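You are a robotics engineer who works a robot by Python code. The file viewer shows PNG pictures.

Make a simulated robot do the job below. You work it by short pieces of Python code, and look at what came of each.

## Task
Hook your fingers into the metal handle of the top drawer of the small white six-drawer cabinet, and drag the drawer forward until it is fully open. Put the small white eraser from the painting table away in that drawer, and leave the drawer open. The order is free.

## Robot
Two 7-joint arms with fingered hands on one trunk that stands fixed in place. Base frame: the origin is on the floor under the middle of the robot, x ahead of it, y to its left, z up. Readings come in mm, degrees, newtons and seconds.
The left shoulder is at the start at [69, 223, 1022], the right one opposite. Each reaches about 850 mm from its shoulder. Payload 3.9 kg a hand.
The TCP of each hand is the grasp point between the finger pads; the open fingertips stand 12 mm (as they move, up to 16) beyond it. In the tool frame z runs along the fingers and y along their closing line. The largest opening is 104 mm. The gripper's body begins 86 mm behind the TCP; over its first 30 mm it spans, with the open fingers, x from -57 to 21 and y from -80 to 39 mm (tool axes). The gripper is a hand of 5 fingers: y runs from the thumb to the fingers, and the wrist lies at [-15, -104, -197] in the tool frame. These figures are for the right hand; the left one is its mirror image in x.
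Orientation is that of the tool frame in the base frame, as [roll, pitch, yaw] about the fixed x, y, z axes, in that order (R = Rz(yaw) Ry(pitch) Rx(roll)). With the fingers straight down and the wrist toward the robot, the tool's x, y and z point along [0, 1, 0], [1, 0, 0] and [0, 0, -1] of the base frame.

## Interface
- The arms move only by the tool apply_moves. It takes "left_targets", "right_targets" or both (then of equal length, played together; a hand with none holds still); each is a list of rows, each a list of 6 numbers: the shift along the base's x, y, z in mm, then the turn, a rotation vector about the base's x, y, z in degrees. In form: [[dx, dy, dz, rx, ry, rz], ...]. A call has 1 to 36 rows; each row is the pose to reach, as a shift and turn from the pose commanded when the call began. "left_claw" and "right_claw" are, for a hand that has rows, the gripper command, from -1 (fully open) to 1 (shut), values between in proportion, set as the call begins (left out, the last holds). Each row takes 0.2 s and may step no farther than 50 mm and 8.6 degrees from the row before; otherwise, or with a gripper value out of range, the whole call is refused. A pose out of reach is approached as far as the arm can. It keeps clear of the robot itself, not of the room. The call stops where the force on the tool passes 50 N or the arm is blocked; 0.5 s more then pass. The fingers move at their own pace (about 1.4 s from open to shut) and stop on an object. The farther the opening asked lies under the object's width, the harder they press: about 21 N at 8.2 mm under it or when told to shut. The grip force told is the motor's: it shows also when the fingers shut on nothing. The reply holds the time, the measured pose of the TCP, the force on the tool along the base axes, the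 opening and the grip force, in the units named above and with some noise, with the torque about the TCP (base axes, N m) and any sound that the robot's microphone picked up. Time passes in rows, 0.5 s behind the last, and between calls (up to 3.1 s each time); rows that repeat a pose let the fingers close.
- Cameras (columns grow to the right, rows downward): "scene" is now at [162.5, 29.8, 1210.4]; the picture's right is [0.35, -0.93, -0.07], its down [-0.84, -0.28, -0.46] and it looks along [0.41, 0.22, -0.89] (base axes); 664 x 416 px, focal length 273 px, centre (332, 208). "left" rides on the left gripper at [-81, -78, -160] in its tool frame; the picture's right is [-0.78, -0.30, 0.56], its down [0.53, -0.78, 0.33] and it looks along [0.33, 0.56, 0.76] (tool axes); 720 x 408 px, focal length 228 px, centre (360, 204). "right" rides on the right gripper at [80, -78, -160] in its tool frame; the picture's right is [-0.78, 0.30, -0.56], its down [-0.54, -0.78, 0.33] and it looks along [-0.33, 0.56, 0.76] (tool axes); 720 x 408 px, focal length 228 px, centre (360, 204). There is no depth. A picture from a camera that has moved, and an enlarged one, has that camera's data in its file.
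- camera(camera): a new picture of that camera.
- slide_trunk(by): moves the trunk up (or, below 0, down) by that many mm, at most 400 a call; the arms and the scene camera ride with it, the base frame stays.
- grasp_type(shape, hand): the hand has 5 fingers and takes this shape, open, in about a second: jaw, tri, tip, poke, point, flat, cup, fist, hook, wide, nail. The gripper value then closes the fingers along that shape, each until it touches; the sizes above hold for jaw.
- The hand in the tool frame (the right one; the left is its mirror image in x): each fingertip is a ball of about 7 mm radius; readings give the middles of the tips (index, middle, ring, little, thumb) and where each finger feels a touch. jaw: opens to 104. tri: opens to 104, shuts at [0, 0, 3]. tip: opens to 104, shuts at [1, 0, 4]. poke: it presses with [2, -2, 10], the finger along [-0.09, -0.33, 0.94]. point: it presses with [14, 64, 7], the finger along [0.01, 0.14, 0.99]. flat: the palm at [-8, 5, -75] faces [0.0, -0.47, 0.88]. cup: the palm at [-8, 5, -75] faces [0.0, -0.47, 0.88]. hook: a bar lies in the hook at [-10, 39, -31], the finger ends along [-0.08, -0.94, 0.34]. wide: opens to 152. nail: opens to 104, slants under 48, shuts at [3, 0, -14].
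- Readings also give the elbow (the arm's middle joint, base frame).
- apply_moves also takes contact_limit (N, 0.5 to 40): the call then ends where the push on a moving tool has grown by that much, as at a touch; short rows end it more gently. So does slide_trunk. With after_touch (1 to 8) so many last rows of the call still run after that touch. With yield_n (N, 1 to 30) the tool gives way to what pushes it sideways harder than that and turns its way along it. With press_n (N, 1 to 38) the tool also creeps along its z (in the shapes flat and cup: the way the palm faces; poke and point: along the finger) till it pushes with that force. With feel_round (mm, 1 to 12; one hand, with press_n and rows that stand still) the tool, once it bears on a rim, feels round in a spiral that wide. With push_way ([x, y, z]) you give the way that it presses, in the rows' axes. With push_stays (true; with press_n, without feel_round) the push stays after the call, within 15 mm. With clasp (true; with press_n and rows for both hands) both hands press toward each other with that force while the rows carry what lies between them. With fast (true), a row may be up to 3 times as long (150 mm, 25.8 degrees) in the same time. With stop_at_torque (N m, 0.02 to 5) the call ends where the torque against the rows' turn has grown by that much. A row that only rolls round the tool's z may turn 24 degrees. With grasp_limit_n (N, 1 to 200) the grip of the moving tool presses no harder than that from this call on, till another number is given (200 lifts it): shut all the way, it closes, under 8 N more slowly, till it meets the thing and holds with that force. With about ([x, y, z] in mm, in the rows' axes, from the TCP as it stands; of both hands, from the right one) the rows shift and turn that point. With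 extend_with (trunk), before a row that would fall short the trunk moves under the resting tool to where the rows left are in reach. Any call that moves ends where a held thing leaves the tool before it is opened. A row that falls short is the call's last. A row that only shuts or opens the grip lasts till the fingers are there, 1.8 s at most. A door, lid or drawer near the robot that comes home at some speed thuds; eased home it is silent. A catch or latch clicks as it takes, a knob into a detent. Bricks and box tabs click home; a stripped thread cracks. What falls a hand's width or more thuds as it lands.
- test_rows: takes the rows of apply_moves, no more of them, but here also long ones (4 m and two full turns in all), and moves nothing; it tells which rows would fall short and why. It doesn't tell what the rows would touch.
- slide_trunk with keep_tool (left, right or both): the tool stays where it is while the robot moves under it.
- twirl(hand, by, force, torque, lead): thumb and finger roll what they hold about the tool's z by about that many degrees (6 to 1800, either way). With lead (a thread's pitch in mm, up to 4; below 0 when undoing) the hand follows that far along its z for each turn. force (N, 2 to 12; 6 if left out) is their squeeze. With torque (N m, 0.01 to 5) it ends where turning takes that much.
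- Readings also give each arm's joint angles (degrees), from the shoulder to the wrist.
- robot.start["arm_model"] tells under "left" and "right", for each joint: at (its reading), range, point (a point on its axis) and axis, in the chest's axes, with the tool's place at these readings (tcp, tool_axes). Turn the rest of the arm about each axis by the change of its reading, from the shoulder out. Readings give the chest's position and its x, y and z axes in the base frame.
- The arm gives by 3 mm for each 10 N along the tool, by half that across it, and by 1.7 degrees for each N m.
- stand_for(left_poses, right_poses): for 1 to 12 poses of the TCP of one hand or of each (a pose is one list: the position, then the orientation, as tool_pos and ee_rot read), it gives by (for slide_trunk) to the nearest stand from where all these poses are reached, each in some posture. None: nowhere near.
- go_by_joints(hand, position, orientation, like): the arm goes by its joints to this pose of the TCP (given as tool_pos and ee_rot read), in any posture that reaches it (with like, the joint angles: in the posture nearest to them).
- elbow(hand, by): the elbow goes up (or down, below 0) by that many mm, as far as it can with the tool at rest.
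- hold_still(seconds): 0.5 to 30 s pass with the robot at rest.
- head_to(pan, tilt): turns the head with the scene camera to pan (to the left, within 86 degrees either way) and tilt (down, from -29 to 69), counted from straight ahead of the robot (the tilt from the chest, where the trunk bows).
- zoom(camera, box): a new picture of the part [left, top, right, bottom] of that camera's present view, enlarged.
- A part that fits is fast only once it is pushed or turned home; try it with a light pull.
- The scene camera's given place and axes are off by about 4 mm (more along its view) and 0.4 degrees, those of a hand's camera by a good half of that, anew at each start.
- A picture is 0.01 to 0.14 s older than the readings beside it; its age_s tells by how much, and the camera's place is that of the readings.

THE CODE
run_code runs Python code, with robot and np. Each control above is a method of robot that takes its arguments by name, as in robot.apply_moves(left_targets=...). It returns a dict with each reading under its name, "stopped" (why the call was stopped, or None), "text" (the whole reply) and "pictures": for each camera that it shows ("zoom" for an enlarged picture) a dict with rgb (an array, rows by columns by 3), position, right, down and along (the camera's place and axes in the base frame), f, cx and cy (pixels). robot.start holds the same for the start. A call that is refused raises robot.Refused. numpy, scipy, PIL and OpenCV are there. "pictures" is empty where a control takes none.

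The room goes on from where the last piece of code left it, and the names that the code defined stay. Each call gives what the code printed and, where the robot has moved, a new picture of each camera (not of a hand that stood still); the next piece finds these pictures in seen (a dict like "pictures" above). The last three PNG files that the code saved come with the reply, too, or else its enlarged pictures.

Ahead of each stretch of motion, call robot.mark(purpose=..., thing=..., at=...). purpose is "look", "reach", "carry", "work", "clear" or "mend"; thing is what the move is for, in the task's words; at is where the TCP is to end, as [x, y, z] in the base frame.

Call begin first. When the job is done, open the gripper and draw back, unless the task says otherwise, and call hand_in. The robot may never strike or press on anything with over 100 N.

Request:
begin()

```text
The code runs in /workdir/runs/start0.
time: 0.0
left_tool_pos: [329.6, 439.8, 955.1]
left_ee_rot: [-180.0, 0.1, 90.1]
left_force: [-0.7, -0.2, -0.3]
left_moment: [0.02, 0.01, -0.01]
left_opening: 103.6
left_finger_force: 0.0
left_shape: jaw
left_fingertips: [[-6.4, 57.4, 2.5], [10.7, 59.1, 3.5], [27.7, 59.7, 0.5], [43.3, 57.3, -19.4], [0.5, -59.3, 1.6]]
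left_joint angles: [-0.4, 68.1, 62.2, 129.3, 85.6, -107.2, 20.3]
left_elbow: [54.7, 535.1, 918.4]
right_tool_pos: [496.0, 40.4, 953.7]
right_ee_rot: [-179.9, 0.1, 90.0]
right_force: [0.0, 0.6, -0.2]
right_moment: [0.06, 0.0, -0.01]
right_opening: 103.8
right_finger_force: 0.0
right_shape: jaw
right_fingertips: [[7.0, 57.7, 3.4], [-10.7, 59.6, 3.7], [-28.2, 59.0, -0.7], [-43.2, 57.4, -19.7], [0.3, -60.1, 2.3]]
right_joint angles: [121.6, 13.3, -87.3, 102.6, -106.7, 92.2, -91.4]
right_elbow: [371.8, -279.6, 1133.0]
trunk travel left (down, up): [-150.0, 241.0]
chest position: [31.0, 2.5, 1029.5]
chest axes: [[0.9784, 0.0, -0.207], [-0.0004, 1.0, -0.0021], [0.207, 0.0021, 0.9783]]
head pan, tilt: [20.9, 51.4]
at 0 s; pictures: scene, right, left
```

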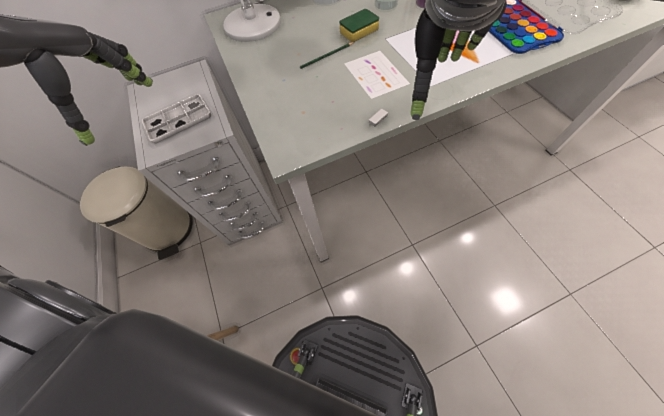

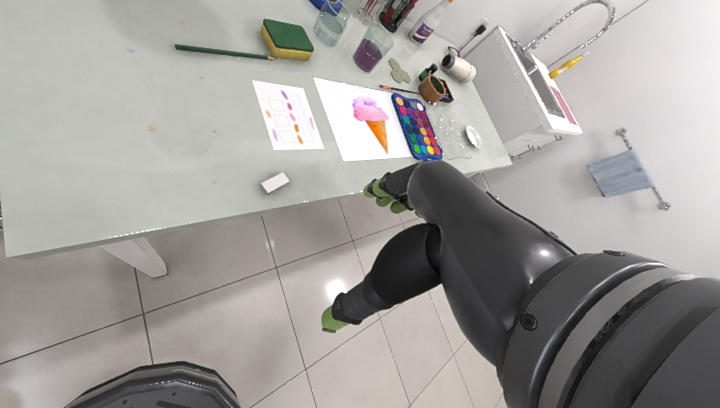

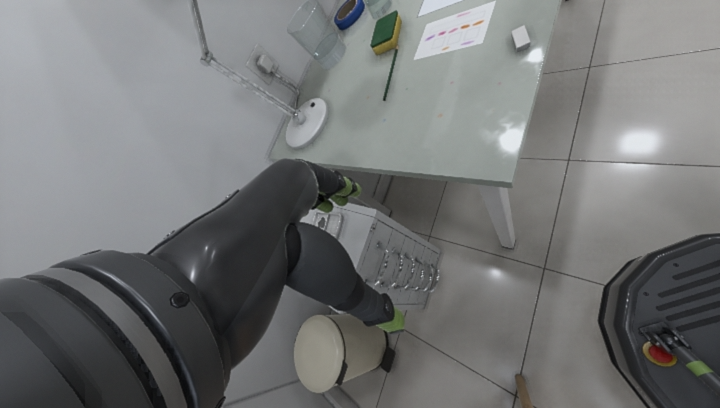

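```python
import numpy as np, json
from PIL import Image
print(robot.start.keys())
print(robot.start['arm_model'])
for k,p in robot.start['pictures'].items():
    print(k,{a:b for a,b in p.items() if a!='rgb'})
z1=robot.zoom(camera='scene',box=[120,50,300,250])
z2=robot.zoom(camera='scene',box=[340,90,420,140])
z3=robot.zoom(camera='left',box=[330,190,470,320])
for z in (z1,z2,z3):
    p=z['pictures']['zoom']; print(p['rgb'].shape,{a:b for a,b in p.items() if a!='rgb'})
```

```text
dict_keys(['stopped', 'text', 'time', 'left_tool_pos', 'left_ee_rot', 'left_force', 'left_moment', 'left_opening', 'left_finger_force', 'left_shape', 'left_fingertips', 'left_joint angles', 'left_elbow', 'right_tool_pos', 'right_ee_rot', 'right_force', 'right_moment', 'right_opening', 'right_finger_force', 'right_shape', 'right_fingertips', 'right_joint angles', 'right_elbow', 'trunk travel left (down, up)', 'chest position', 'chest axes', 'head pan, tilt', 'pictures', 'arm_model'])
{'left': {'at': [-0.36, 68.1, 62.19, 129.27, 85.6, -107.18, 20.28], 'range': [[-66.0, 170.0], [-23.0, 147.0], [-147.0, 147.0], [2.0, 144.0], [-164.0, 164.0], [-115.0, 115.0], [-172.0, 172.0]], 'point': [[38.6, 151.4, 0.7], [38.5, 220.9, 0.9], [38.3, 312.2, -35.6], [47.2, 531.7, -104.3], [88.5, 518.0, -15.6], [163.7, 449.4, 163.1], [205.2, 449.5, 126.9]], 'axis': [[0.0004, -1.0, -0.002], [1.0, 0.0004, -0.0051], [0.0023, -0.9286, 0.3711], [0.8824, -0.1728, -0.4377], [-0.3657, 0.3335, -0.8689], [-0.2275, -0.9373, -0.264], [-0.7542, -0.0019, 0.6567]], 'slides': [False, False, False, False, False, False, False], 'tcp': [306.7, 434.9, -8.3], 'tool_axes': [[-0.0001, 1.0, 0.0027], [0.9783, -0.0005, 0.2071], [0.2071, 0.0027, -0.9783]]}, 'right': {'at': [121.59, 13.3, -87.35, 102.55, -106.72, 92.2, -91.44], 'range': [[-66.0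, 170.0], [-23.0, 147.0], [-147.0, 147.0], [2.0, 144.0], [-164.0, 164.0], [-115.0, 115.0], [-172.0, 172.0]], 'point': [[38.7, -155.6, 0.1], [38.7, -225.2, 0.0], [120.2, -247.8, 50.1], [313.6, -281.3, 170.4], [329.2, -184.9, 185.6], [326.5, 20.5, 195.3], [367.9, 20.6, 159.2]], 'axis': [[0.0004, -1.0, -0.002], [0.5248, 0.0019, -0.8512], [0.8285, -0.2307, 0.5103], [-0.5333, -0.047, 0.8446], [-0.0133, 0.9988, 0.0472], [-0.6567, 0.0269, -0.7537], [0.754, 0.0025, -0.6569]], 'slides': [False, False, False, False, False, False, False], 'tcp': [469.4, 36.1, 24.0], 'tool_axes': [[-0.0008, 1.0, 0.0029], [0.9784, 0.0001, 0.2069], [0.2069, 0.003, -0.9784]]}}
scene {'position': array([ 162.5,   29.8, 1210.4]), 'right': array([ 0.349 , -0.9344, -0.0718]), 'down': array([-0.8437, -0.2799, -0.458 ]), 'along': array([ 0.4079,  0.2205, -0.886 ]), 'f': 272.7, 'cx': 332.0, 'cy': 208.0, 'age_s': 0.019}
right {'position': array([ 420.1,  121.1, 1113. ]), 'right': array([ 0.2983, -0.7744,  0.5581]), 'down': array([-0.7764, -0.5369, -0.3301]), 'along': array([ 0.5552, -0.3349, -0.7613]), 'f': 227.5, 'cx': 360.0, 'cy': 204.0, 'age_s': 0.038}
left {'position': array([ 253.2,  359.1, 1113.8]), 'right': array([-0.2967, -0.777 , -0.5553]), 'down': array([-0.7781,  0.5337, -0.3311]), 'along': array([ 0.5535,  0.3339, -0.763 ]), 'f': 227.5, 'cx': 360.0, 'cy': 204.0, 'age_s': 0.023}
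(416, 664, 3) {'position': array([ 162.5,   29.8, 1210.4]), 'right': array([ 0.349 , -0.9344, -0.0718]), 'down': array([-0.8437, -0.2799, -0.458 ]), 'along': array([ 0.4079,  0.2205, -0.886 ]), 'f': 567.1, 'cx': 585.8, 'cy': 328.6, 'age_s': 0.019}
(416, 664, 3) {'position': array([ 162.5,   29.8, 1210.4]), 'right': array([ 0.349 , -0.9344, -0.0718]), 'down': array([-0.8437, -0.2799, -0.458 ]), 'along': array([ 0.4079,  0.2205, -0.886 ]), 'f': 2263.1, 'cx': -66.4, 'cy': 979.9, 'age_s': 0.019}
(408, 720, 3) {'position': array([ 253.2,  359.1, 1113.8]), 'right': array([-0.2967, -0.777 , -0.5553]), 'down': array([-0.7781,  0.5337, -0.3311]), 'along': array([ 0.5535,  0.3339, -0.763 ]), 'f': 713.9, 'cx': 234.5, 'cy': 43.9, 'age_s': 0.023}
at 0 s; pictures: 002_zoom.png, 003_zoom.png, 004_zoom.png
```

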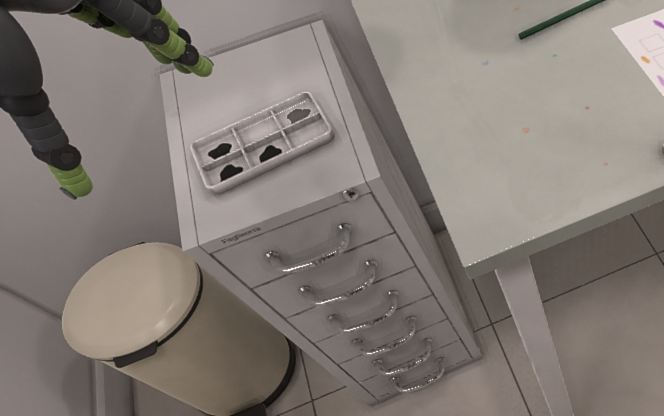

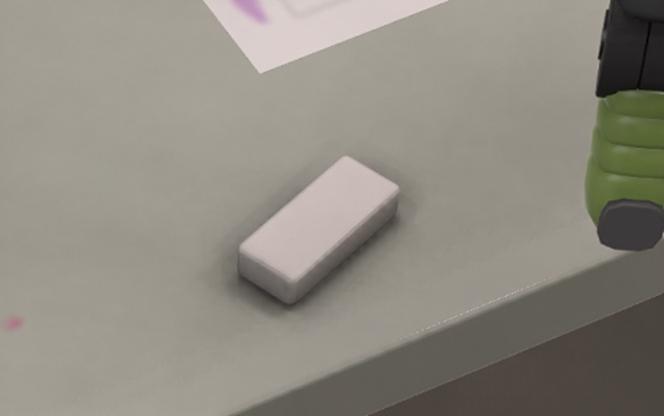

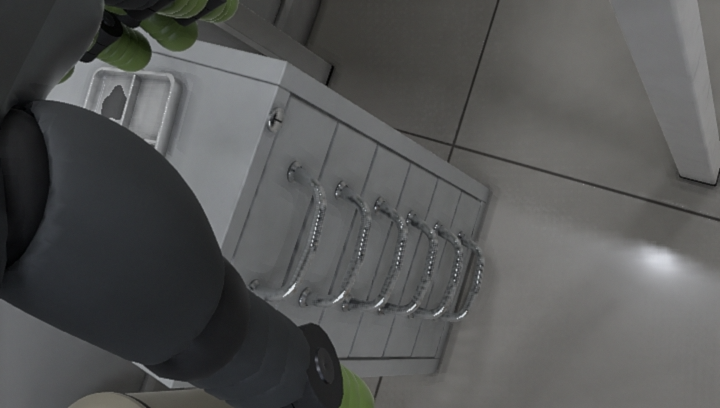

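```python
def Z(cam,box):
    return robot.zoom(camera=cam,box=box)['pictures']['zoom']
za=Z('scene',[135,130,246,200])
zb=Z('left',[335,200,455,300])
zc=Z('right',[245,160,315,205])
P0=robot.start['pictures']
zs1=z1['pictures']['zoom']; zs2=z2['pictures']['zoom']; zl3=z3['pictures']['zoom']
def ray(p,u,v):
    d=np.array(p['along'])+np.array(p['right'])*(u-p['cx'])/p['f']+np.array(p['down'])*(v-p['cy'])/p['f']
    return np.array(p['position'],float),d/np.linalg.norm(d)
def tri(*obs):
    A=np.zeros((3,3));b=np.zeros(3);rs=[]
    for p,u,v in obs:
        o,d=ray(p,u,v);M=np.eye(3)-np.outer(d,d);A+=M;b+=M@o;rs.append((o,M))
    x=np.linalg.solve(A,b)
    return x.round(1),[round(float(np.linalg.norm(M@(x-o))),1) for o,M in rs]
def onz(p,u,v,z):
    o,d=ray(p,u,v);return (o+d*(z-o[2])/d[2]).round(1)
def proj(p,x):
    r=np.array(x,float)-p['position'];w=r@p['along']
    return np.array([p['cx']+p['f']*(r@p['right'])/w,p['cy']+p['f']*(r@p['down'])/w])
```

```text
at 0 s; pictures: 005_zoom.png, 006_zoom.png, 007_zoom.png
```

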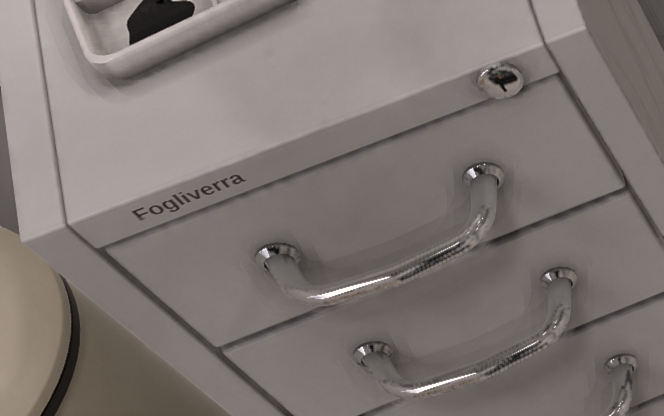

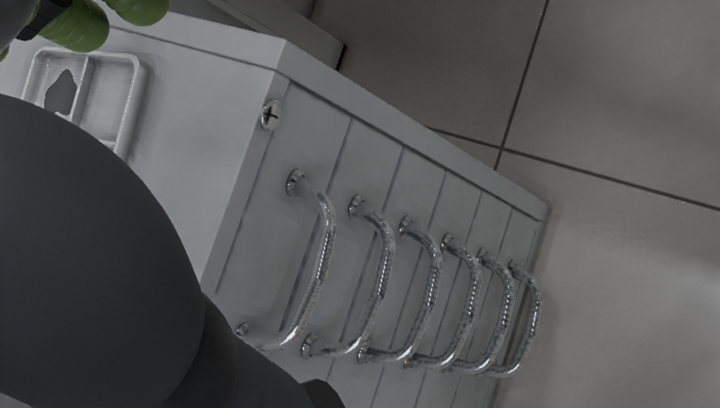

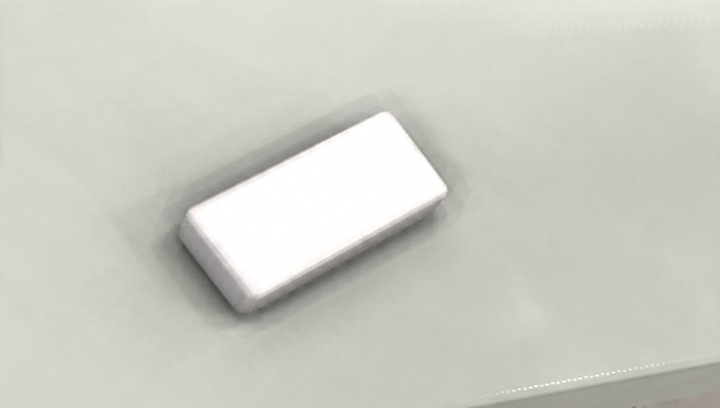

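```python
zd=Z('left',[490,10,560,65])
print('lock',tri((za,500,81),(zb,270,115)))
print('h1 right foot',tri((za,483,175),(zb,295,182)))
print('h2 right foot',tri((za,559,277),(zb,356,206)))
print('h3 right foot',tri((za,621,363),(zb,405,225)))
print('h2 left foot',tri((za,372,354),(zb,308,346)))
print('h1 left foot',tri((za,277,256),(zb,241,331)))
print('top right corner',tri((za,586,29),(zb,286,39)))
print('drawer1 bottom right',tri((za,625,186),(zb,352,117)))
print('drawer1 top right',tri((za,559,72),(zb,290,80)))
print('bottom right',tri((zs1,482,356),(zb,549,205)))
print('eraser')
for a,b in [((346,155),(387,110)),((400,187),(449,189)),((293,281),(254,297)),((238,248),(186,210))]:
    print(tri((zs2,*a),(zc,*b)))
print('table corner',tri((P0['scene'],273,178),(P0['left'],513,182),(P0['right'],6,256)))
print('table leg',tri((P0['scene'],322,261),(P0['left'],510,248),(P0['right'],160,277)))
```

```text
lock (array([529.6, 568.5, 612.4]), [2.0, 2.0])
h1 right foot (array([504.2, 591.2, 559.8]), [2.3, 2.3])
h2 right foot (array([504.6, 591.1, 464.6]), [2.6, 2.6])
h3 right foot (array([505.1, 591.5, 369. ]), [2.1, 2.1])
h2 left foot (array([428.1, 671.3, 460.9]), [1.7, 1.7])
h1 left foot (array([428.3, 666.2, 562. ]), [0.1, 0.1])
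top right corner (array([564.5, 533.9, 623.6]), [1.8, 1.8])
drawer1 bottom right (array([546.4, 549.4, 513.5]), [2.3, 2.3])
drawer1 top right (array([548.5, 549.4, 604.4]), [2.1, 2.1])
bottom right (array([564.2, 534.1,  17. ]), [2.6, 2.6])
eraser
(array([636.8, 122.3, 764.8]), [0.2, 0.2])
(array([629.9, 105.4, 764.4]), [0.4, 0.4])
(array([590. , 122.9, 764.2]), [0.5, 0.5])
(array([597.9, 140.2, 763.4]), [0.5, 0.5])
table corner (array([398.9, 281.1, 750.4]), [3.0, 4.4, 3.0])
table leg (array([458.1, 281.5, -48.5]), [8.3, 5.2, 11.8])
at 0 s; pictures: 008_zoom.png
```

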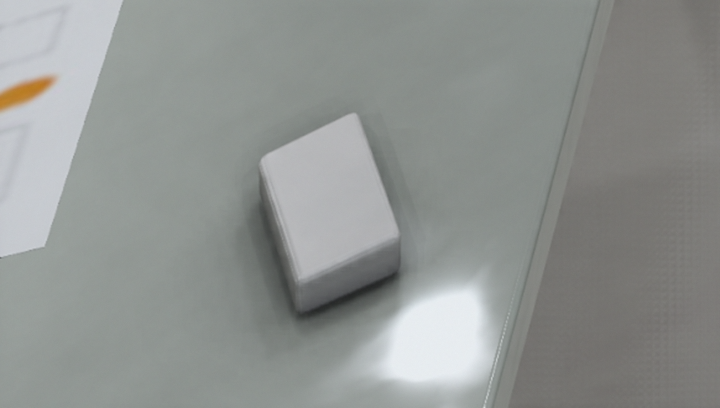

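```python
print('eraser with left')
for a,b,c in [((346,155),(387,110),(260,158)),((400,187),(449,189),(356,112)),((293,281),(254,297),(401,236)),((238,248),(186,210),(300,279))]:
    print(tri((zs2,*a),(zc,*b),(zd,*c)), tri((zc,*b),(zd,*c)))
print('eraser bottoms',tri((zs2,292,305),(zc,246,315),(zd,400,272)),tri((zs2,238,273),(zc,178,234),(zd,299,314)))
for uv in [(277,256),(483,175),(287,275),(300,292),(320,298),(390,277),(460,248),(482,225),(485,195)]:
    print(uv,onz(za,*uv,560))
for uv in [(295,182),(318,197),(328,220),(322,265),(300,320),(280,342),(262,342)]:
    print('L',uv,onz(zb,*uv,560))
print('top corners',onz(za,586,29,623.6),onz(za,20,239,623.6),onz(zs1,323,20,623.6),onz(zs1,160,72,623.6))
print('table',onz(P0['scene'],273,178,752),onz(P0['scene'],204,13,752),onz(P0['scene'],664,23,752))
print('base',[onz(P0['scene'],u,v,200) for u,v in [(275,362),(330,317),(390,328),(425,370)]])
print('bin',[onz(P0['scene'],u,v,400) for u,v in [(82,205),(115,168),(146,180),(125,215)]])
ze=Z('scene',[230,290,460,416])
```

```text
eraser with left
(array([637.7, 122.2, 760.7]), [2.4, 1.5, 3.7]) (array([639.6, 120.9, 756.6]), [2.3, 2.3])
(array([630.2, 105.1, 760.8]), [2.4, 1.8, 4.0]) (array([632.4, 103.5, 756.2]), [2.6, 2.6])
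(array([590. , 122.8, 760.8]), [2.4, 1.8, 3.9]) (array([591.9, 121.2, 756.2]), [2.5, 2.5])
(array([597.4, 140. , 761.1]), [2.0, 1.7, 3.5]) (array([599. , 138.8, 757.3]), [2.4, 2.4])
eraser bottoms (array([590.8, 122.4, 751.1]), [2.7, 1.9, 4.2]) (array([598.1, 139.6, 751.1]), [2.3, 1.4, 3.4])
(277, 256) [429.2 668.1 560. ]
(483, 175) [506.7 591.3 560. ]
(287, 275) [420.9 656.  560. ]
(300, 292) [414.2 643.3 560. ]
(320, 298) [414.4 631.1 560. ]
(390, 277) [436.5 603.3 560. ]
(460, 248) [463. 578. 560.]
(482, 225) [478.9 574.7 560. ]
(485, 195) [495.8 583.4 560. ]
L (295, 182) [501.6 591.2 560. ]
L (318, 197) [483.9 579.6 560. ]
L (328, 220) [466.4 579.1 560. ]
L (322, 265) [441.8 594.8 560. ]
L (300, 320) [417.  623.2 560. ]
L (280, 342) [410.5 642.2 560. ]
L (262, 342) [415.8 654.8 560. ]
top corners [566.7 534.5 623.6] [372.8 732.7 623.6] [848.3 813.3 623.6] [ 658.  1014.7  623.6]
table [400.2 283.3 752. ] [902.7 780.3 752. ] [1134.5 -473.2  752. ]
base [array([ 35.9, 260.3, 200. ]), array([226.9, 139. , 200. ]), array([264.1, -63.1, 200. ]), array([ 184.5, -196.1,  200. ])]
bin [array([ 259.2, 1103.7,  400. ]), array([ 432.7, 1099.2,  400. ]), array([425.6, 939.3, 400. ]), array([279.1, 916.4, 400. ])]
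at 0 s; pictures: 009_zoom.png
```

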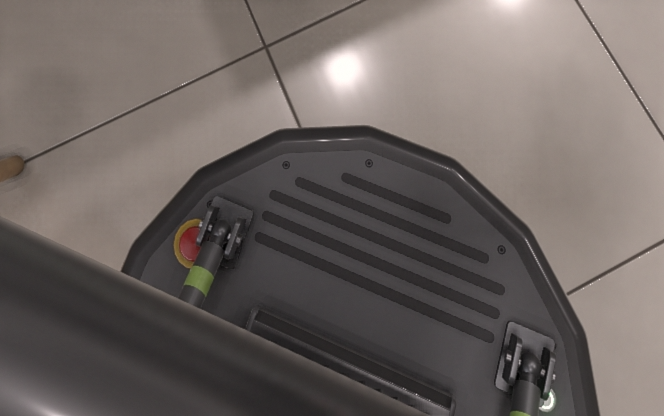

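```python
from scipy.spatial.transform import Rotation as Rot
up=np.array([0,0,1.]); yaw=np.radians(44.5)
W=np.array([np.cos(yaw),np.sin(yaw),0]); Lf=np.cross(up,W)
bar=np.array([438.,600.,560.])
def rpy(R): return Rot.from_matrix(R).as_euler('xyz',degrees=True)
def Rm(e): return Rot.from_euler('xyz',e,degrees=True).as_matrix()
def frame(yawdeg,th):
    a=np.radians(yawdeg);t=np.radians(th);w=np.array([np.cos(a),np.sin(a),0])
    z=np.cos(t)*w-np.sin(t)*up;y=np.sin(t)*w+np.cos(t)*up
    return np.column_stack([np.cross(y,z),y,z])
def pose(p,R): return [float(v) for v in list(p)+list(rpy(R))]
HB=np.array([10,39,-31.])
for th in (20,30,40,50):
    R=frame(44.5,th);p=bar-R@HB
    ps=[pose(p+up*50,R),pose(p,R),pose(p-W*150,R),pose(p-W*320,R),pose(p-W*320+up*50,R)]
    r=robot.stand_for(left_poses=ps); print(th,p.round(),r['text'])
er=np.array([614,122.5,760.])
print('pick R',robot.stand_for(right_poses=[pose(er,frame(66.4,90))])['text'])
print('pick L',robot.stand_for(left_poses=[pose(er,frame(-113.6,90))])['text'],robot.stand_for(left_poses=[pose(er,frame(66.4,90))])['text'],robot.stand_for(left_poses=[pose(er,frame(-23.6,90))])['text'])
face=np.array([467.5,629.5,560.])
pl=face-W*190-Lf*20; pl[2]=535
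print(pl)
for yw in (66,90,110,134):
    for th in (90,75,60):
        print('place R',yw,th,robot.stand_for(right_poses=[pose(pl,frame(yw,th))])['text'])
for yw in (-23,0,44):
    print('place L',yw,robot.stand_for(left_poses=[pose(pl,frame(yw,90))])['text'])
```

```text
20 [456. 604. 513.] by: -100.0
30 [450. 598. 511.] by: -100.0
40 [444. 592. 510.] by: -100.0
50 [438. 586. 511.] by: -100.0
pick R by: -100.0
pick L by: -100.0 by: -100.0 by: 0.0
[346.00059995 482.0622308  535.        ]
place R 66 90 by: None
place R 66 75 by: None
place R 66 60 by: None
place R 90 90 by: None
place R 90 75 by: None
place R 90 60 by: None
place R 110 90 by: None
place R 110 75 by: None
place R 110 60 by: None
place R 134 90 by: None
place R 134 75 by: None
place R 134 60 by: None
place L -23 by: 0.0
place L 0 by: 0.0
place L 44 by: 0.0
at 0 s; pictures: scene
```

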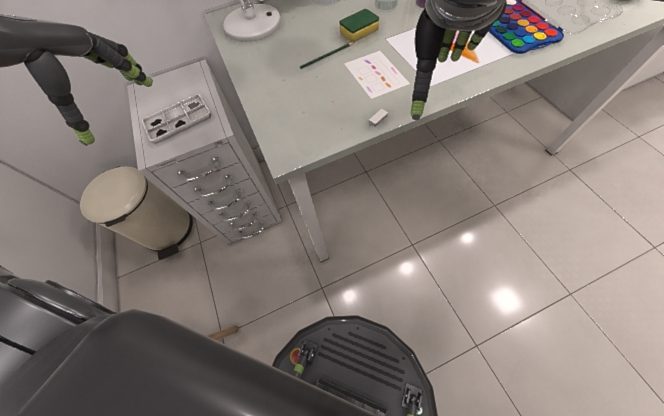

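```python
from scipy.optimize import least_squares
AM=robot.start['arm_model']['left']
q0=np.array(AM['at']);RG=np.array(AM['range']);PT=np.array(AM['point']);AX=np.array(AM['axis']);AX/=np.linalg.norm(AX,axis=1)[:,None]
T0=np.array(AM['tcp']);R0=np.array(AM['tool_axes']).T
CP=np.array(robot.start['chest position']);CA=np.array(robot.start['chest axes']).T
def fk(q,cp=CP,ca=CA):
    R=np.eye(3);t=np.zeros(3);pts=[]
    for i in range(7):
        pts.append(R@PT[i]+t)
        Ri=Rot.from_rotvec(AX[i]*np.radians(q[i]-q0[i])).as_matrix()
        t=t+R@(PT[i]-Ri@PT[i]);R=R@Ri
    return cp+ca@(R@T0+t),ca@R@R0,[cp+ca@x for x in pts]
print(fk(q0))
def ik(p,R,qi,cp=CP,ca=CA,wq=0.02):
    def f(q):
        pp,RR,_=fk(q,cp,ca)
        return np.r_[pp-p,Rot.from_matrix(RR@R.T).as_rotvec()*300,wq*(q-qi)]
    s=least_squares(f,np.clip(qi,RG[:,0]+3,RG[:,1]-3),bounds=(RG[:,0]+2,RG[:,1]-2))
    return s.x,np.linalg.norm(s.fun[:6])
def path(p0,R0_,p1,R1,q,cp,ca,n=12):
    rv=Rot.from_matrix(R1@R0_.T).as_rotvec();me=0
    for s in np.linspace(0,1,n+1)[1:]:
        q,e=ik(p0+(p1-p0)*s,Rot.from_rotvec(rv*s).as_matrix()@R0_,q,cp,ca);me=max(me,e)
    _,_,pts=fk(q,cp,ca)
    return q,'q %s err %.1f/%.1f elbow %s wrist %s'%(q.round(),e,me,pts[3].round(),pts[5].round())
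pL=np.array(robot.start['left_tool_pos']);RL=Rm(robot.start['left_ee_rot'])
for dz in (-100,-150):
  cp=CP+[0,0,dz]
  for th in (25,40):
    print('--',dz,th)
    R=frame(44.5,th);p=bar-R@HB
    q,s=path(pL+[0,0,dz],RL,p+up*50,R,q0,cp,CA);print(s)
    q,s=path(p+up*50,R,p,R,q,cp,CA,3);print(s)
    q,s=path(p,R,p-W*320,R,q,cp,CA);print(s)
    q,s=path(p-W*320,R,p-W*320+up*60,R,q,cp,CA,3);print(s)
    for yw in (66.4,-23.6,-113.6):
        mid=np.array([350,330,830.]);Rmid=frame((yw+44)/2,80)
        q2,s=path(p-W*320+up*60,R,mid,Rmid,q,cp,CA);
        q2,s2=path(mid,Rmid,er,frame(yw,90),q2,cp,CA);print('  pick',yw,s,'|',s2)
```

```text
(array([329.18322, 437.38257, 956.97992]), array([[ 6.10600000e-05,  1.00003862e+00,  1.17460000e-04],
       [ 1.00000567e+00, -6.50900000e-05,  6.45570000e-04],
       [ 5.62110000e-04,  9.88800000e-05, -9.99946260e-01]]), [array([  68.85058,  153.90147, 1021.87667]), array([  68.76634,  223.40189, 1021.94708]), array([ 60.97864, 314.62524, 986.0888 ]), array([ 55.3777 , 533.98097, 916.57634]), array([114.152  , 520.46724, 994.83122]), array([ 224.74602,  452.24251, 1154.23109]), array([ 257.85618,  452.26649, 1110.22592])])
-- -100 25
q [ 8.  3. 42. 86. 14. 17. -9.] err 0.0/0.0 elbow [ 62. 254. 595.] wrist [284. 455. 550.]
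q [ 9.  5. 40. 74. 13. 27. -7.] err 0.0/0.0 elbow [ 68. 265. 596.] wrist [284. 455. 500.]
q [-35. -21.  21. 103.  20.  50. -14.] err 0.0/0.0 elbow [-143.  113.  697.] wrist [ 56. 231. 500.]
q [-42. -21.  17. 117.  26.  44. -21.] err 0.0/0.0 elbow [-169.  111.  725.] wrist [ 56. 231. 560.]
  pick 66.4 q [  38.  -14.   -5.  142.  112.  113. -170.] err 93.0/102.1 elbow [229. 145. 646.] wrist [309. 183. 936.] | q [  67.  -21.   -5.   73.  129.  113. -124.] err 28.1/74.8 elbow [330. 104. 763.] wrist [566.  44. 943.]
  pick -23.6 q [-64.  67.  45. 142. 162.  36. -84.] err 203.2/203.2 elbow [-38. 531. 881.] wrist [210. 378. 795.] | q [-54. 145.  62.  94.  85. -44.  41.] err 0.0/196.9 elbow [ 327.  397. 1027.] wrist [524. 178. 957.]
  pick -113.6 q [  31.   46.   38.  135.   90. -113.    1.] err 0.0/68.8 elbow [154. 469. 722.] wrist [ 246.  421. 1006.] | q [  88.   10.  -32.   42.   76. -113.  -84.] err 0.0/0.0 elbow [388. 270. 861.] wrist [670. 212. 957.]
-- -100 40
q [ 8.  0. 44. 99. -1. -9.  4.] err 0.0/0.0 elbow [ 61. 239. 594.] wrist [278. 450. 607.]
q [ 9.  0. 44. 89. -1.  0.  3.] err 0.0/0.0 elbow [ 64. 238. 594.] wrist [278. 450. 557.]
q [-43. -21.  16. 117.  36.  32. -29.] err 0.0/0.0 elbow [-172.  111.  729.] wrist [ 50. 225. 557.]
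q [-50. -21.  13. 130.  46.  28. -40.] err 0.0/0.0 elbow [-192.  110.  759.] wrist [ 50. 225. 617.]
  pick 66.4 q [  38.  -14.   -5.  142.  112.  113. -170.] err 93.0/106.8 elbow [229. 145. 646.] wrist [309. 183. 936.] | q [  67.  -21.   -5.   73.  129.  113. -124.] err 28.1/74.8 elbow [330. 104. 763.] wrist [566.  44. 943.]
  pick -23.6 q [-64.  67.  45. 142. 162.  36. -84.] err 203.2/203.2 elbow [-38. 531. 881.] wrist [210. 378. 795.] | q [-54. 145.  62.  94.  85. -44.  41.] err 0.0/196.9 elbow [ 327.  397. 1027.] wrist [524. 178. 957.]
  pick -113.6 q [  30.   47.   38.  135.   90. -113.    1.] err 0.0/76.8 elbow [152. 470. 722.] wrist [ 246.  421. 1006.] | q [  88.   10.  -32.   42.   76. -113.  -84.] err 0.0/0.0 elbow [388. 270. 861.] wrist [670. 212. 957.]
-- -150 25
q [ 9.  1. 44. 96. 10.  7. -7.] err 0.0/0.0 elbow [ 65. 245. 544.] wrist [284. 455. 550.]
q [ 9.  2. 43. 86. 10. 17. -6.] err 0.0/0.0 elbow [ 65. 251. 545.] wrist [284. 455. 500.]
q [-41. -21.  18. 115.  25.  45. -20.] err 0.0/0.0 elbow [-165.  112.  670.] wrist [ 56. 231. 500.]
q [-47. -21.  15. 128.  31.  40. -27.] err 0.0/0.0 elbow [-186.  111.  698.] wrist [ 56. 231. 560.]
  pick 66.4 q [  43.  -15.   -7.  142.  108.  113. -170.] err 121.0/121.0 elbow [250. 139. 611.] wrist [305. 172. 908.] | q [  74.  -21.   -2.   70.  128.  113. -126.] err 47.0/104.5 elbow [348. 105. 745.] wrist [577.  52. 936.]
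  pick -23.6 q [-64.  63.  51. 142. 162.  29. -83.] err 235.4/235.4 elbow [-57. 523. 827.] wrist [209. 392. 764.] | q [-50. 145.  64.  92.  92. -49.  36.] err 0.0/229.5 elbow [318. 397. 997.] wrist [524. 178. 957.]
  pick -113.6 q [-64.  74. 107. 130. -64.  68. 170.] err 19.1/87.9 elbow [ -4. 543. 860.] wrist [245. 439. 998.] | q [-64. 145.  80.  69. -42.  80.  98.] err 59.0/59.0 elbow [341. 395. 937.] wrist [605. 248. 953.]
-- -150 40
q [  7.   3.  43. 107.  -4. -19.   9.] err 0.0/0.0 elbow [ 57. 252. 545.] wrist [278. 450. 607.]
q [ 7.  1. 44. 99. -5. -9.  9.] err 0.0/0.0 elbow [ 58. 242. 544.] wrist [278. 450. 557.]
q [ -51.   -9.    6.  127. -118.  -39.  128.] err 0.0/0.1 elbow [-210.  174.  705.] wrist [ 50. 225. 557.]
q [ -56.  -13.    7.  140. -114.  -33.  121.] err 0.0/0.0 elbow [-220.  152.  734.] wrist [ 50. 225. 617.]
  pick 66.4 q [  73.  -21.   16.  142.  -82. -113.  -34.] err 34.7/125.9 elbow [347. 111. 738.] wrist [ 275.  243. 1001.] | q [  74.  -21.   -2.   70.  -52. -113.   54.] err 46.9/58.4 elbow [348. 105. 746.] wrist [577.  52. 937.]
  pick -23.6 q [  34.   18.   40.  142. -145.  113.  170.] err 147.0/147.0 elbow [200. 339. 594.] wrist [246. 391. 889.] | q [  69.   -1.   -4.   91. -162.  112.  170.] err 18.1/138.0 elbow [354. 215. 710.] wrist [530. 193. 955.]
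  pick -113.6 q [-64.  74. 107. 130. -64.  68. 170.] err 19.1/98.4 elbow [ -4. 543. 860.] wrist [245. 439. 998.] | q [-64. 145.  80.  69. -42.  80.  98.] err 59.0/59.0 elbow [341. 395. 937.] wrist [605. 248. 953.]
at 0 s; pictures: none, as the robot has not moved
```

```python
def row(p,R,pc,Rc): return [float(v) for v in list(np.array(p)-pc)+list(Rot.from_matrix(R@Rc.T).as_rotvec(degrees=True))]
for th in (25,35,45):
    R=frame(44.5,th);p=bar-R@HB
    ps=[p+up*90-W*90,p+up*50,p,p-W*100,p-W*200,p-W*260,p-W*300,p-W*340,p-W*340+up*50]
    r=robot.test_rows(left_targets=[row(x,R,pL,RL) for x in ps]);print(th,r['text']);print()
for yw in (66.4,-23.6,-113.6):
    r=robot.test_rows(left_targets=[row(er+up*80,frame(yw,90),pL,RL),row(er,frame(yw,90),pL,RL)]);print(yw,r['text']);print()
print(r.keys())
```

```text
25 every row is in reach
left fingertips at the last pose, as now bent (base frame): [[234.0, 375.0, 614.0], [223.0, 388.0, 615.0], [209.0, 398.0, 618.0], [186.0, 396.0, 623.0], [194.0, 345.0, 509.0]]

35 left hand would fall short: row 1 (row 1: the arm would meet the robot's body; short by 33.0 mm and 6.0 degrees; another posture of the arm reaches the last pose; with extend_with the robot looks for a place from which the rows are in reach)
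left fingertips at the last pose, as now bent (base frame): [[234.0, 375.0, 608.0], [223.0, 388.0, 608.0], [210.0, 399.0, 611.0], [187.0, 397.0, 619.0], [182.0, 332.0, 512.0]]

45 left hand would fall short: row 4 (row 4: the arm would meet the robot's body; short by 17.0 mm and 0.0 degrees; another posture of the arm reaches the last pose; with extend_with the robot looks for a place from which the rows are in reach)
left fingertips at the last pose, as now bent (base frame): [[233.0, 374.0, 601.0], [223.0, 388.0, 601.0], [209.0, 398.0, 604.0], [188.0, 398.0, 616.0], [170.0, 320.0, 519.0]]

66.4 left hand would fall short: row 1, 2 (row 1: joint 1, 2 at its end (1 is at the shoulder); short by 93.0 mm and 13.0 degrees; the last pose is in reach with the trunk moved by 50.0 mm; with extend_with the robot looks for a place from which the rows are in reach)
left fingertips at the last pose, as now bent (base frame): [[643.0, 171.0, 758.0], [628.0, 179.0, 758.0], [612.0, 187.0, 762.0], [597.0, 190.0, 781.0], [590.0, 66.0, 759.0]]

-23.6 every row is in reach
left fingertips at the last pose, as now bent (base frame): [[665.0, 92.0, 758.0], [672.0, 107.0, 758.0], [680.0, 122.0, 762.0], [683.0, 137.0, 781.0], [560.0, 144.0, 759.0]]

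-113.6 left hand would fall short: row 1, 2 (row 1: joint 1, 2 at its end (1 is at the shoulder); short by 46.0 mm and 12.0 degrees; another posture of the arm reaches the last pose; with extend_with the robot looks for a place from which the rows are in reach)
left fingertips at the last pose, as now bent (base frame): [[585.0, 70.0, 758.0], [600.0, 62.0, 758.0], [615.0, 54.0, 762.0], [630.0, 51.0, 781.0], [638.0, 175.0, 759.0]]

dict_keys(['stopped', 'text', 'left hand would fall short', 'left fingertips at the last pose, as now bent (base frame)', 'pictures'])
at 0 s; pictures: scene
```

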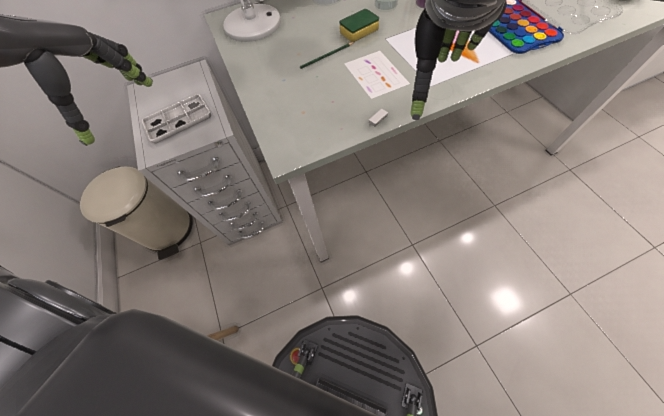

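```python
R=frame(44.5,25);p=bar-R@HB
robot.mark(purpose='reach',thing='metal handle of the top drawer',at=[float(v) for v in p.round()])
r=robot.grasp_type(shape='hook',hand='left');print(r['text'])
zh=Z('scene',[0,0,200,160])
```

```text
time: 1.6
left_tool_pos: [330.6, 439.2, 954.7]
left_ee_rot: [-180.0, 0.1, 90.1]
left_force: [0.0, -0.5, 0.4]
left_moment: [0.0, 0.0, -0.01]
left_opening: 40.0
left_finger_force: 0.0
left_shape: hook
left_fingertips: [[-7.9, 33.8, -15.9], [10.8, 39.0, -8.5], [28.7, 34.6, -13.2], [47.6, 25.8, -28.1], [-48.9, 48.9, -41.5]]
left_joint angles: [-0.4, 68.1, 62.1, 129.3, 85.6, -107.1, 20.4]
left_elbow: [54.8, 531.2, 918.0]
right_tool_pos: [496.6, 39.0, 954.5]
right_ee_rot: [-179.9, 0.1, 90.0]
right_force: [0.1, -0.1, -1.3]
right_moment: [0.01, -0.01, 0.03]
right_opening: 103.8
right_finger_force: 0.1
right_shape: jaw
right_fingertips: [[7.0, 57.7, 3.4], [-10.7, 59.6, 3.7], [-28.2, 59.0, -0.7], [-43.2, 57.4, -19.7], [0.3, -60.1, 2.3]]
right_joint angles: [121.6, 13.3, -87.4, 102.5, -106.7, 92.2, -91.6]
right_elbow: [371.8, -279.6, 1133.0]
trunk travel left (down, up): [-150.0, 241.0]
chest position: [31.0, 2.4, 1029.5]
chest axes: [[0.9784, -0.0004, -0.2069], [0.0, 1.0, -0.002], [0.2069, 0.002, 0.9784]]
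head pan, tilt: [20.9, 51.4]
at 2 s; pictures: scene, left, 042_zoom.png
```

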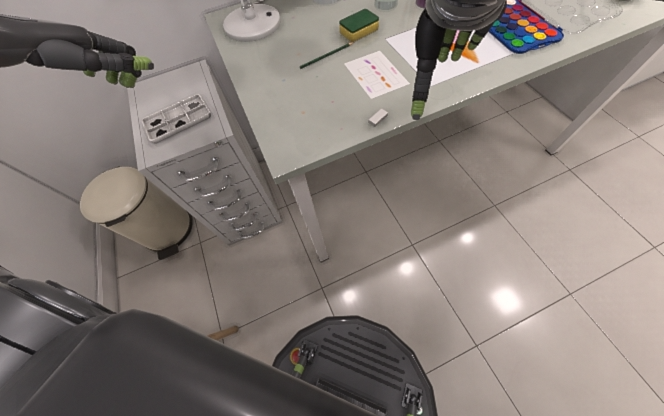

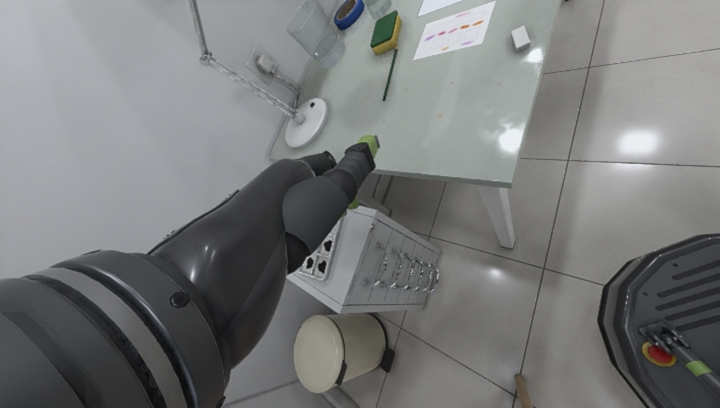

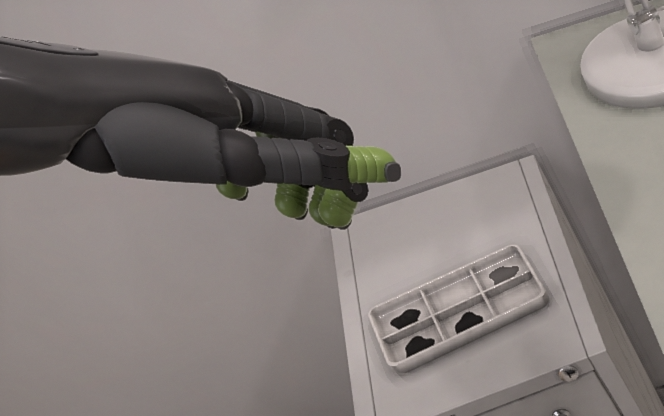

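```python
zb2=Z('left',[335,225,455,293])
za2=Z('scene',[135,130,246,200])
def up2(p,box,s,name):
    im=Image.fromarray(np.asarray(p['rgb']).astype('uint8')).crop(box);im=im.resize((im.width*s,im.height*s),Image.LANCZOS);im.save(name)
up2(za2,(230,140,530,330),3,'a.png')
up2(zb2,(200,0,400,240),4,'b.png')
Image.fromarray(np.asarray(zb2['rgb']).astype('uint8')).save('c.png')
```

```text
at 2 s; pictures: a.png, b.png, c.png
```

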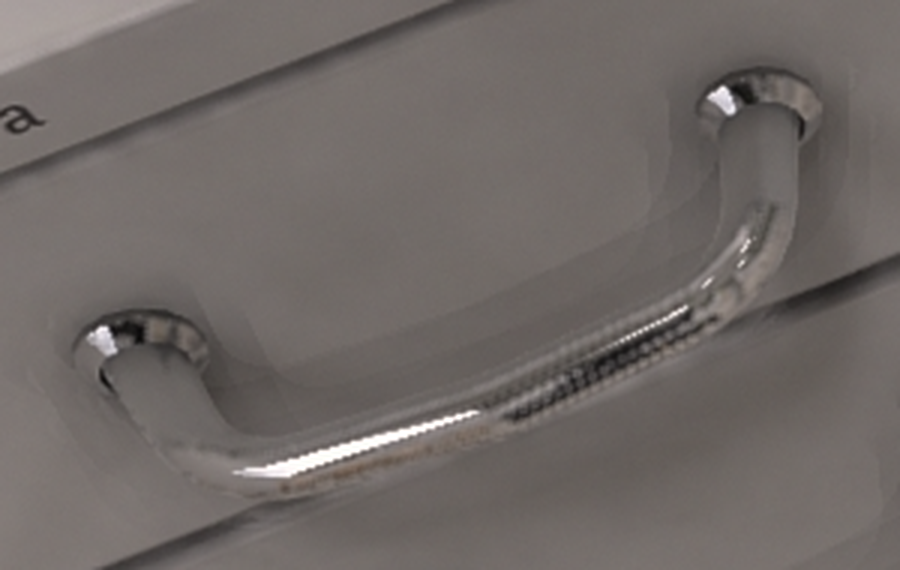

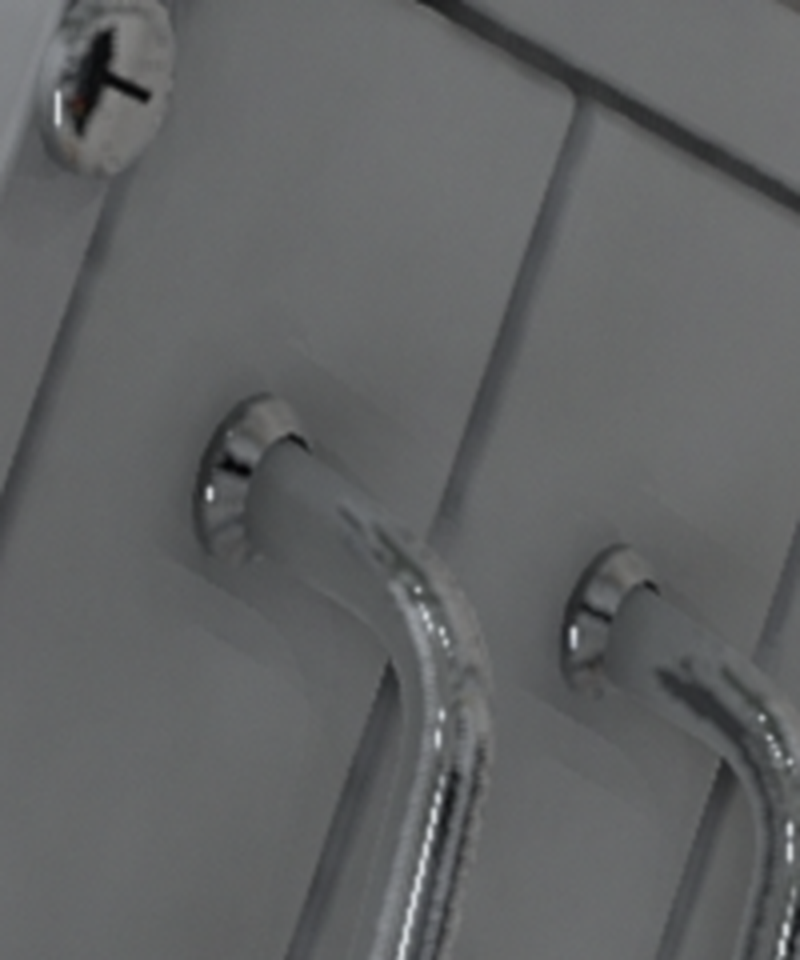

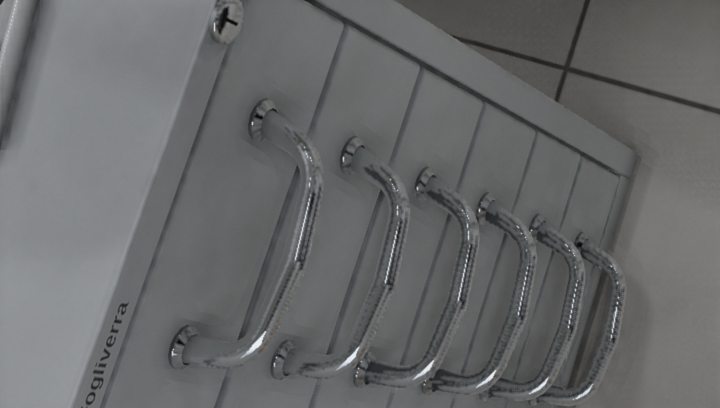

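```python
A=lambda u,v:(230+u/3,140+v/3)
fr,e1=tri((za2,*A(760,108)),(zb2,262,119));fl,e2=tri((za2,*A(142,357)),(zb2,183,347))
mid,e3=tri((za2,*A(490,408)),(zb2,297,262))
print(fr,e1,fl,e2,mid,e3)
fc=(fr+fl)/2
def cab(x): d=np.array(x)-fc; return np.array([-d@W,d@Lf,d[2]]).round(1)
print(fc,cab(fr),cab(fl),cab(mid))
o=(onz(za2,*A(760,108),fc[2])+onz(za2,*A(142,357),fc[2]))/2
for uv in [(142,357),(155,385),(175,425),(205,457),(255,468),(300,462),(400,435),(490,408),(590,365),(690,320),(735,280),(757,230),(760,160),(760,108)]:
    print('S',cab(onz(za2,*A(*uv),fc[2])-o+fc))
o=(onz(zb2,262,119,fc[2])+onz(zb2,183,347,fc[2]))/2
for uv in [(183,347),(200,350),(225,355),(245,350),(262,335),(280,300),(297,262),(306,222),(313,185),(308,157),(292,138),(275,126),(262,119)]:
    print('L',cab(onz(zb2,*uv,fc[2])-o+fc))
print('dia',np.linalg.norm(fc-za2['position'])*(78/3)/za2['f']*0.87)
```

```text
[503.4 589.1 561.3] [2.2, 2.2] [426.7 666.7 559.9] [1.3, 1.3] [433.9 596.1 566.4] [1.2, 1.2]
[465.05 627.9  560.6 ] [ -0.2 -54.6   0.7] [ 0.2 54.6 -0.7] [44.5 -0.8  5.8]
S [ 1.4 54.5  0. ]
S [ 8.3 53.5  0. ]
S [18.2 51.7  0. ]
S [27.2 48.1  0. ]
S [33.4 40.6  0. ]
S [35.7 33.3  0. ]
S [38.2 16.7  0. ]
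S [39.7  1.5  0. ]
S [ 38.9 -15.9   0. ]
S [ 37.6 -33.5   0. ]
S [ 32.9 -42.5   0. ]
S [ 24.3 -48.3   0. ]
S [  9.8 -52.    0. ]
S [ -1.4 -54.5   0. ]
L [ 0.2 54.2  0. ]
L [ 9.1 52.   0. ]
L [22. 49.  0.]
L [30.7 43.2  0. ]
L [36.2 34.2  0. ]
L [39.  17.3  0. ]
L [41.  -0.7  0. ]
L [ 38.8 -18.1   0. ]
L [ 36.1 -34.4   0. ]
L [ 29.1 -45.1   0. ]
L [ 18.2 -50.7   0. ]
L [  7.6 -53.1   0. ]
L [ -0.2 -54.2   0. ]
dia 13.032232892201295
at 2 s; pictures: none, as the robot has not moved
```

```python
from PIL import ImageDraw
zh=Z('scene',[70,30,181,100])
pL=np.array(r['left_tool_pos']);RLm=Rm(r['left_ee_rot'])
tips=np.array(r['left_fingertips'])
def draw(p,pts,name,s=1,col='red'):
    im=Image.fromarray(np.asarray(p['rgb']).astype('uint8'));im=im.resize((im.width*s,im.height*s),Image.LANCZOS);d=ImageDraw.Draw(im)
    for i,x in enumerate(pts):
        u,v=proj(p,x)*s;d.ellipse([u-3,v-3,u+3,v+3],outline=col);d.text((u+4,v),str(i),fill=col)
    im.save(name)
fe=np.array([0.08,-0.94,0.34])
pts=[pL+RLm@t for t in tips]+[pL+RLm@(t-fe*22) for t in tips[:4]]+[pL+RLm@HB]
draw(zh,pts,'a.png',2)
print(np.linalg.norm(pts[0]-zh['position']),zh['f'],(pts[0]-zh['position'])@zh['along'],RLm.T@(zh['position']-pL))
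```

```text
509.4884320751728 1620.4 383.2821847090442 [-409.65181834 -168.71445609 -254.98541143]
at 2 s; pictures: a.png
```

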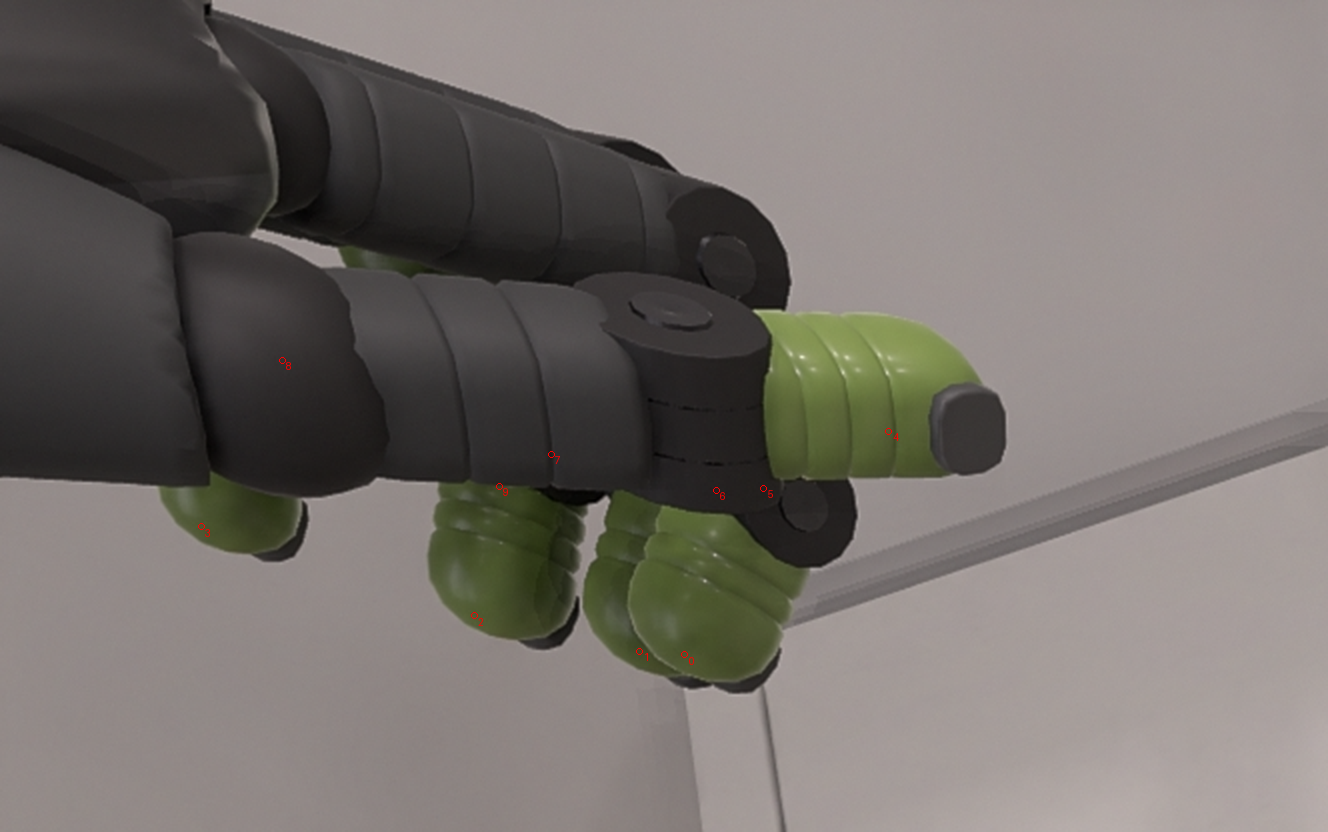

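```python
def onplane_tool(p,u,v,x):
    o,d=ray(p,u,v);o=RLm.T@(o-pL);d=RLm.T@d
    return (o+d*(x-o[0])/d[0]).round(1)
off=np.array([-25,32])
for n,uv,x in [('tip',(707,620),-8),('DIP',(803,505),-17),('PIP',(727,265),-19),('MCP',(250,120),-14)]:
    print(n,onplane_tool(zh,*((np.array(uv)+off)/2),x))
hl=np.array([(0,54.5),(9,52.5),(20,50),(29,45),(34,39),(36.2,33.5),(38.7,17),(40.3,0)]);hl=np.vstack([hl,hl[-2::-1]*[1,-1]])
HC=np.vstack([np.linspace(hl[i],hl[i+1],6) for i in range(len(hl)-1)])
HC3=fc-HC[:,:1]*W+HC[:,1:]*Lf
def fingers():
    P=[];Rr=[];I=[]
    for i in range(4):
        t=tips[i];dip=t-fe*19;pip=dip+np.array([0,0.15,-0.99])*(25 if i<3 else 21)
        for s in np.linspace(0,1,6):
            P.append(t+(dip-t)*s);Rr.append(7.3+s*0.7);I.append(i)
            P.append(dip+(pip-dip)*s);Rr.append(8+s);I.append(i)
    P.append(tips[4]);Rr.append(9);I.append(4)
    return np.array(P),np.array(Rr),np.array(I)
FP,FR,FI=fingers()
def clear(p,R,ins=up):
    out=np.full(5,99.);fcl=99
    for h in np.arange(0,30,3):
        X=p+ins*h+FP@R.T
        d=np.linalg.norm(X[:,None]-HC3[None],axis=2).min(1)-FR-6
        for i in range(5): out[i]=min(out[i],d[FI==i].min())
        fcl=min(fcl,(-(X-fc)@W-FR).min())
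    return out.round(1),round(fcl,1)
res=[]
for th in (20,25,30):
  for yw in range(-10,26,5):
    R=frame(44.5-yw,th);best=None
    for lat in range(-16,36,2):
      for so in range(10,34):
        c=tips[:4].mean(0)
        p=fc-W*so+Lf*lat-up*12-R@c
        o,f=clear(p,R)
        X=p+tips[:3]@R.T
        if (-(X-fc)@W).max()>32: continue
        m=min(o.min(),f)
        if best is None or m>best[0]: best=(m,lat,so,o,f)
    print(th,yw,best)
```

```text
tip [ -8.   33.7 -16.4]
DIP [-17.   47.9 -23.1]
PIP [-19.   58.1 -46.3]
MCP [-14.   28.5 -79.7]
20 -10 (np.float64(-1.9), 20, 27, array([ 0.8,  5.3, -1.9, -1.9, -1.7]), np.float64(7.9))
20 -5 (np.float64(-1.5), 24, 26, array([ 0.2,  5.1, -1.5, -1.3, -1.4]), np.float64(7.7))
20 0 (np.float64(-1.7), 24, 27, array([-1.4,  4.2, -1.7, -1.4,  1.9]), np.float64(9.6))
20 5 (np.float64(-1.6), 28, 24, array([-1. ,  4.9, -1.4, -1.6,  2.2]), np.float64(7.5))
20 10 (np.float64(-1.5), 30, 22, array([-1.3,  5.3, -1.5, -1.2,  4.3]), np.float64(6.5))
20 15 (np.float64(-1.8), 32, 19, array([-1.2,  6.1, -1.8, -1.5,  5.7]), np.float64(4.6))
20 20 (np.float64(-1.2), -6, 13, array([-0.9,  9.2,  7.5, -1.2, 18.2]), np.float64(-0.8))
20 25 (np.float64(-1.3), 0, 13, array([-1.3,  9.3,  7.7, -0.9, 16.2]), np.float64(-1.3))
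25 -10 (np.float64(-2.1), 24, 26, array([ 3.2,  7.2, -2.1, -1.2, -2.1]), np.float64(5.1))
25 -5 (np.float64(-1.9), 26, 25, array([ 2.6,  7.1, -1.9, -1.5, -1.7]), np.float64(4.8))
25 0 (np.float64(-1.8), 26, 26, array([ 0.6,  6. , -1.8, -1.7,  0.6]), np.float64(6.7))
25 5 (np.float64(-1.8), 30, 21, array([ 2.2,  7.8, -1.7, -1.8, -0.1]), np.float64(2.7))
25 10 (np.float64(-1.8), 30, 22, array([ 0.2,  6.9, -1.5, -1.8,  3.7]), np.float64(4.7))
25 15 (np.float64(-1.1), -6, 16, array([-1.1, 10. ,  8.1, -1. , 18.4]), np.float64(-0.2))
25 20 (np.float64(-0.4), -2, 15, array([-0.3, 10.5,  8.9,  0.7, 16.9]), np.float64(-0.4))
25 25 (np.float64(-1.2), 6, 15, array([-1.2, 10.5,  8.9, -0.6, 14.7]), np.float64(-0.8))
30 -10 (np.float64(-2.1), 24, 26, array([ 5.1,  8.8, -2.1, -1.8, -0.9]), np.float64(3.3))
30 -5 (np.float64(-2.1), 24, 27, array([ 2.8,  7.6, -2.1, -1.9, -0.1]), np.float64(5.1))
30 0 (np.float64(-2.2), 28, 24, array([ 3.6,  8.6, -2.1, -2.2, -0.3]), np.float64(3.0))
30 5 (np.float64(-2.1), 28, 25, array([ 0.3,  7.4, -1.9, -2.1,  2.3]), np.float64(4.9))
30 10 (np.float64(-2.0), -8, 17, array([-1.7, 11.6,  9.7, -1.3, 19.3]), np.float64(-2.0))
30 15 (np.float64(-0.9), -4, 17, array([-0.5, 11.4,  9.9,  0.7, 17.3]), np.float64(-0.9))
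30 20 (np.float64(-0.9), 0, 16, array([-0.9, 11.8, 10.8,  2.5, 16. ]), np.float64(-0.9))
30 25 (np.float64(-2.0), 34, 17, array([-1.9,  9.5, -1.9, -2. ,  9.9]), np.float64(-0.3))
at 2 s; pictures: none, as the robot has not moved
```

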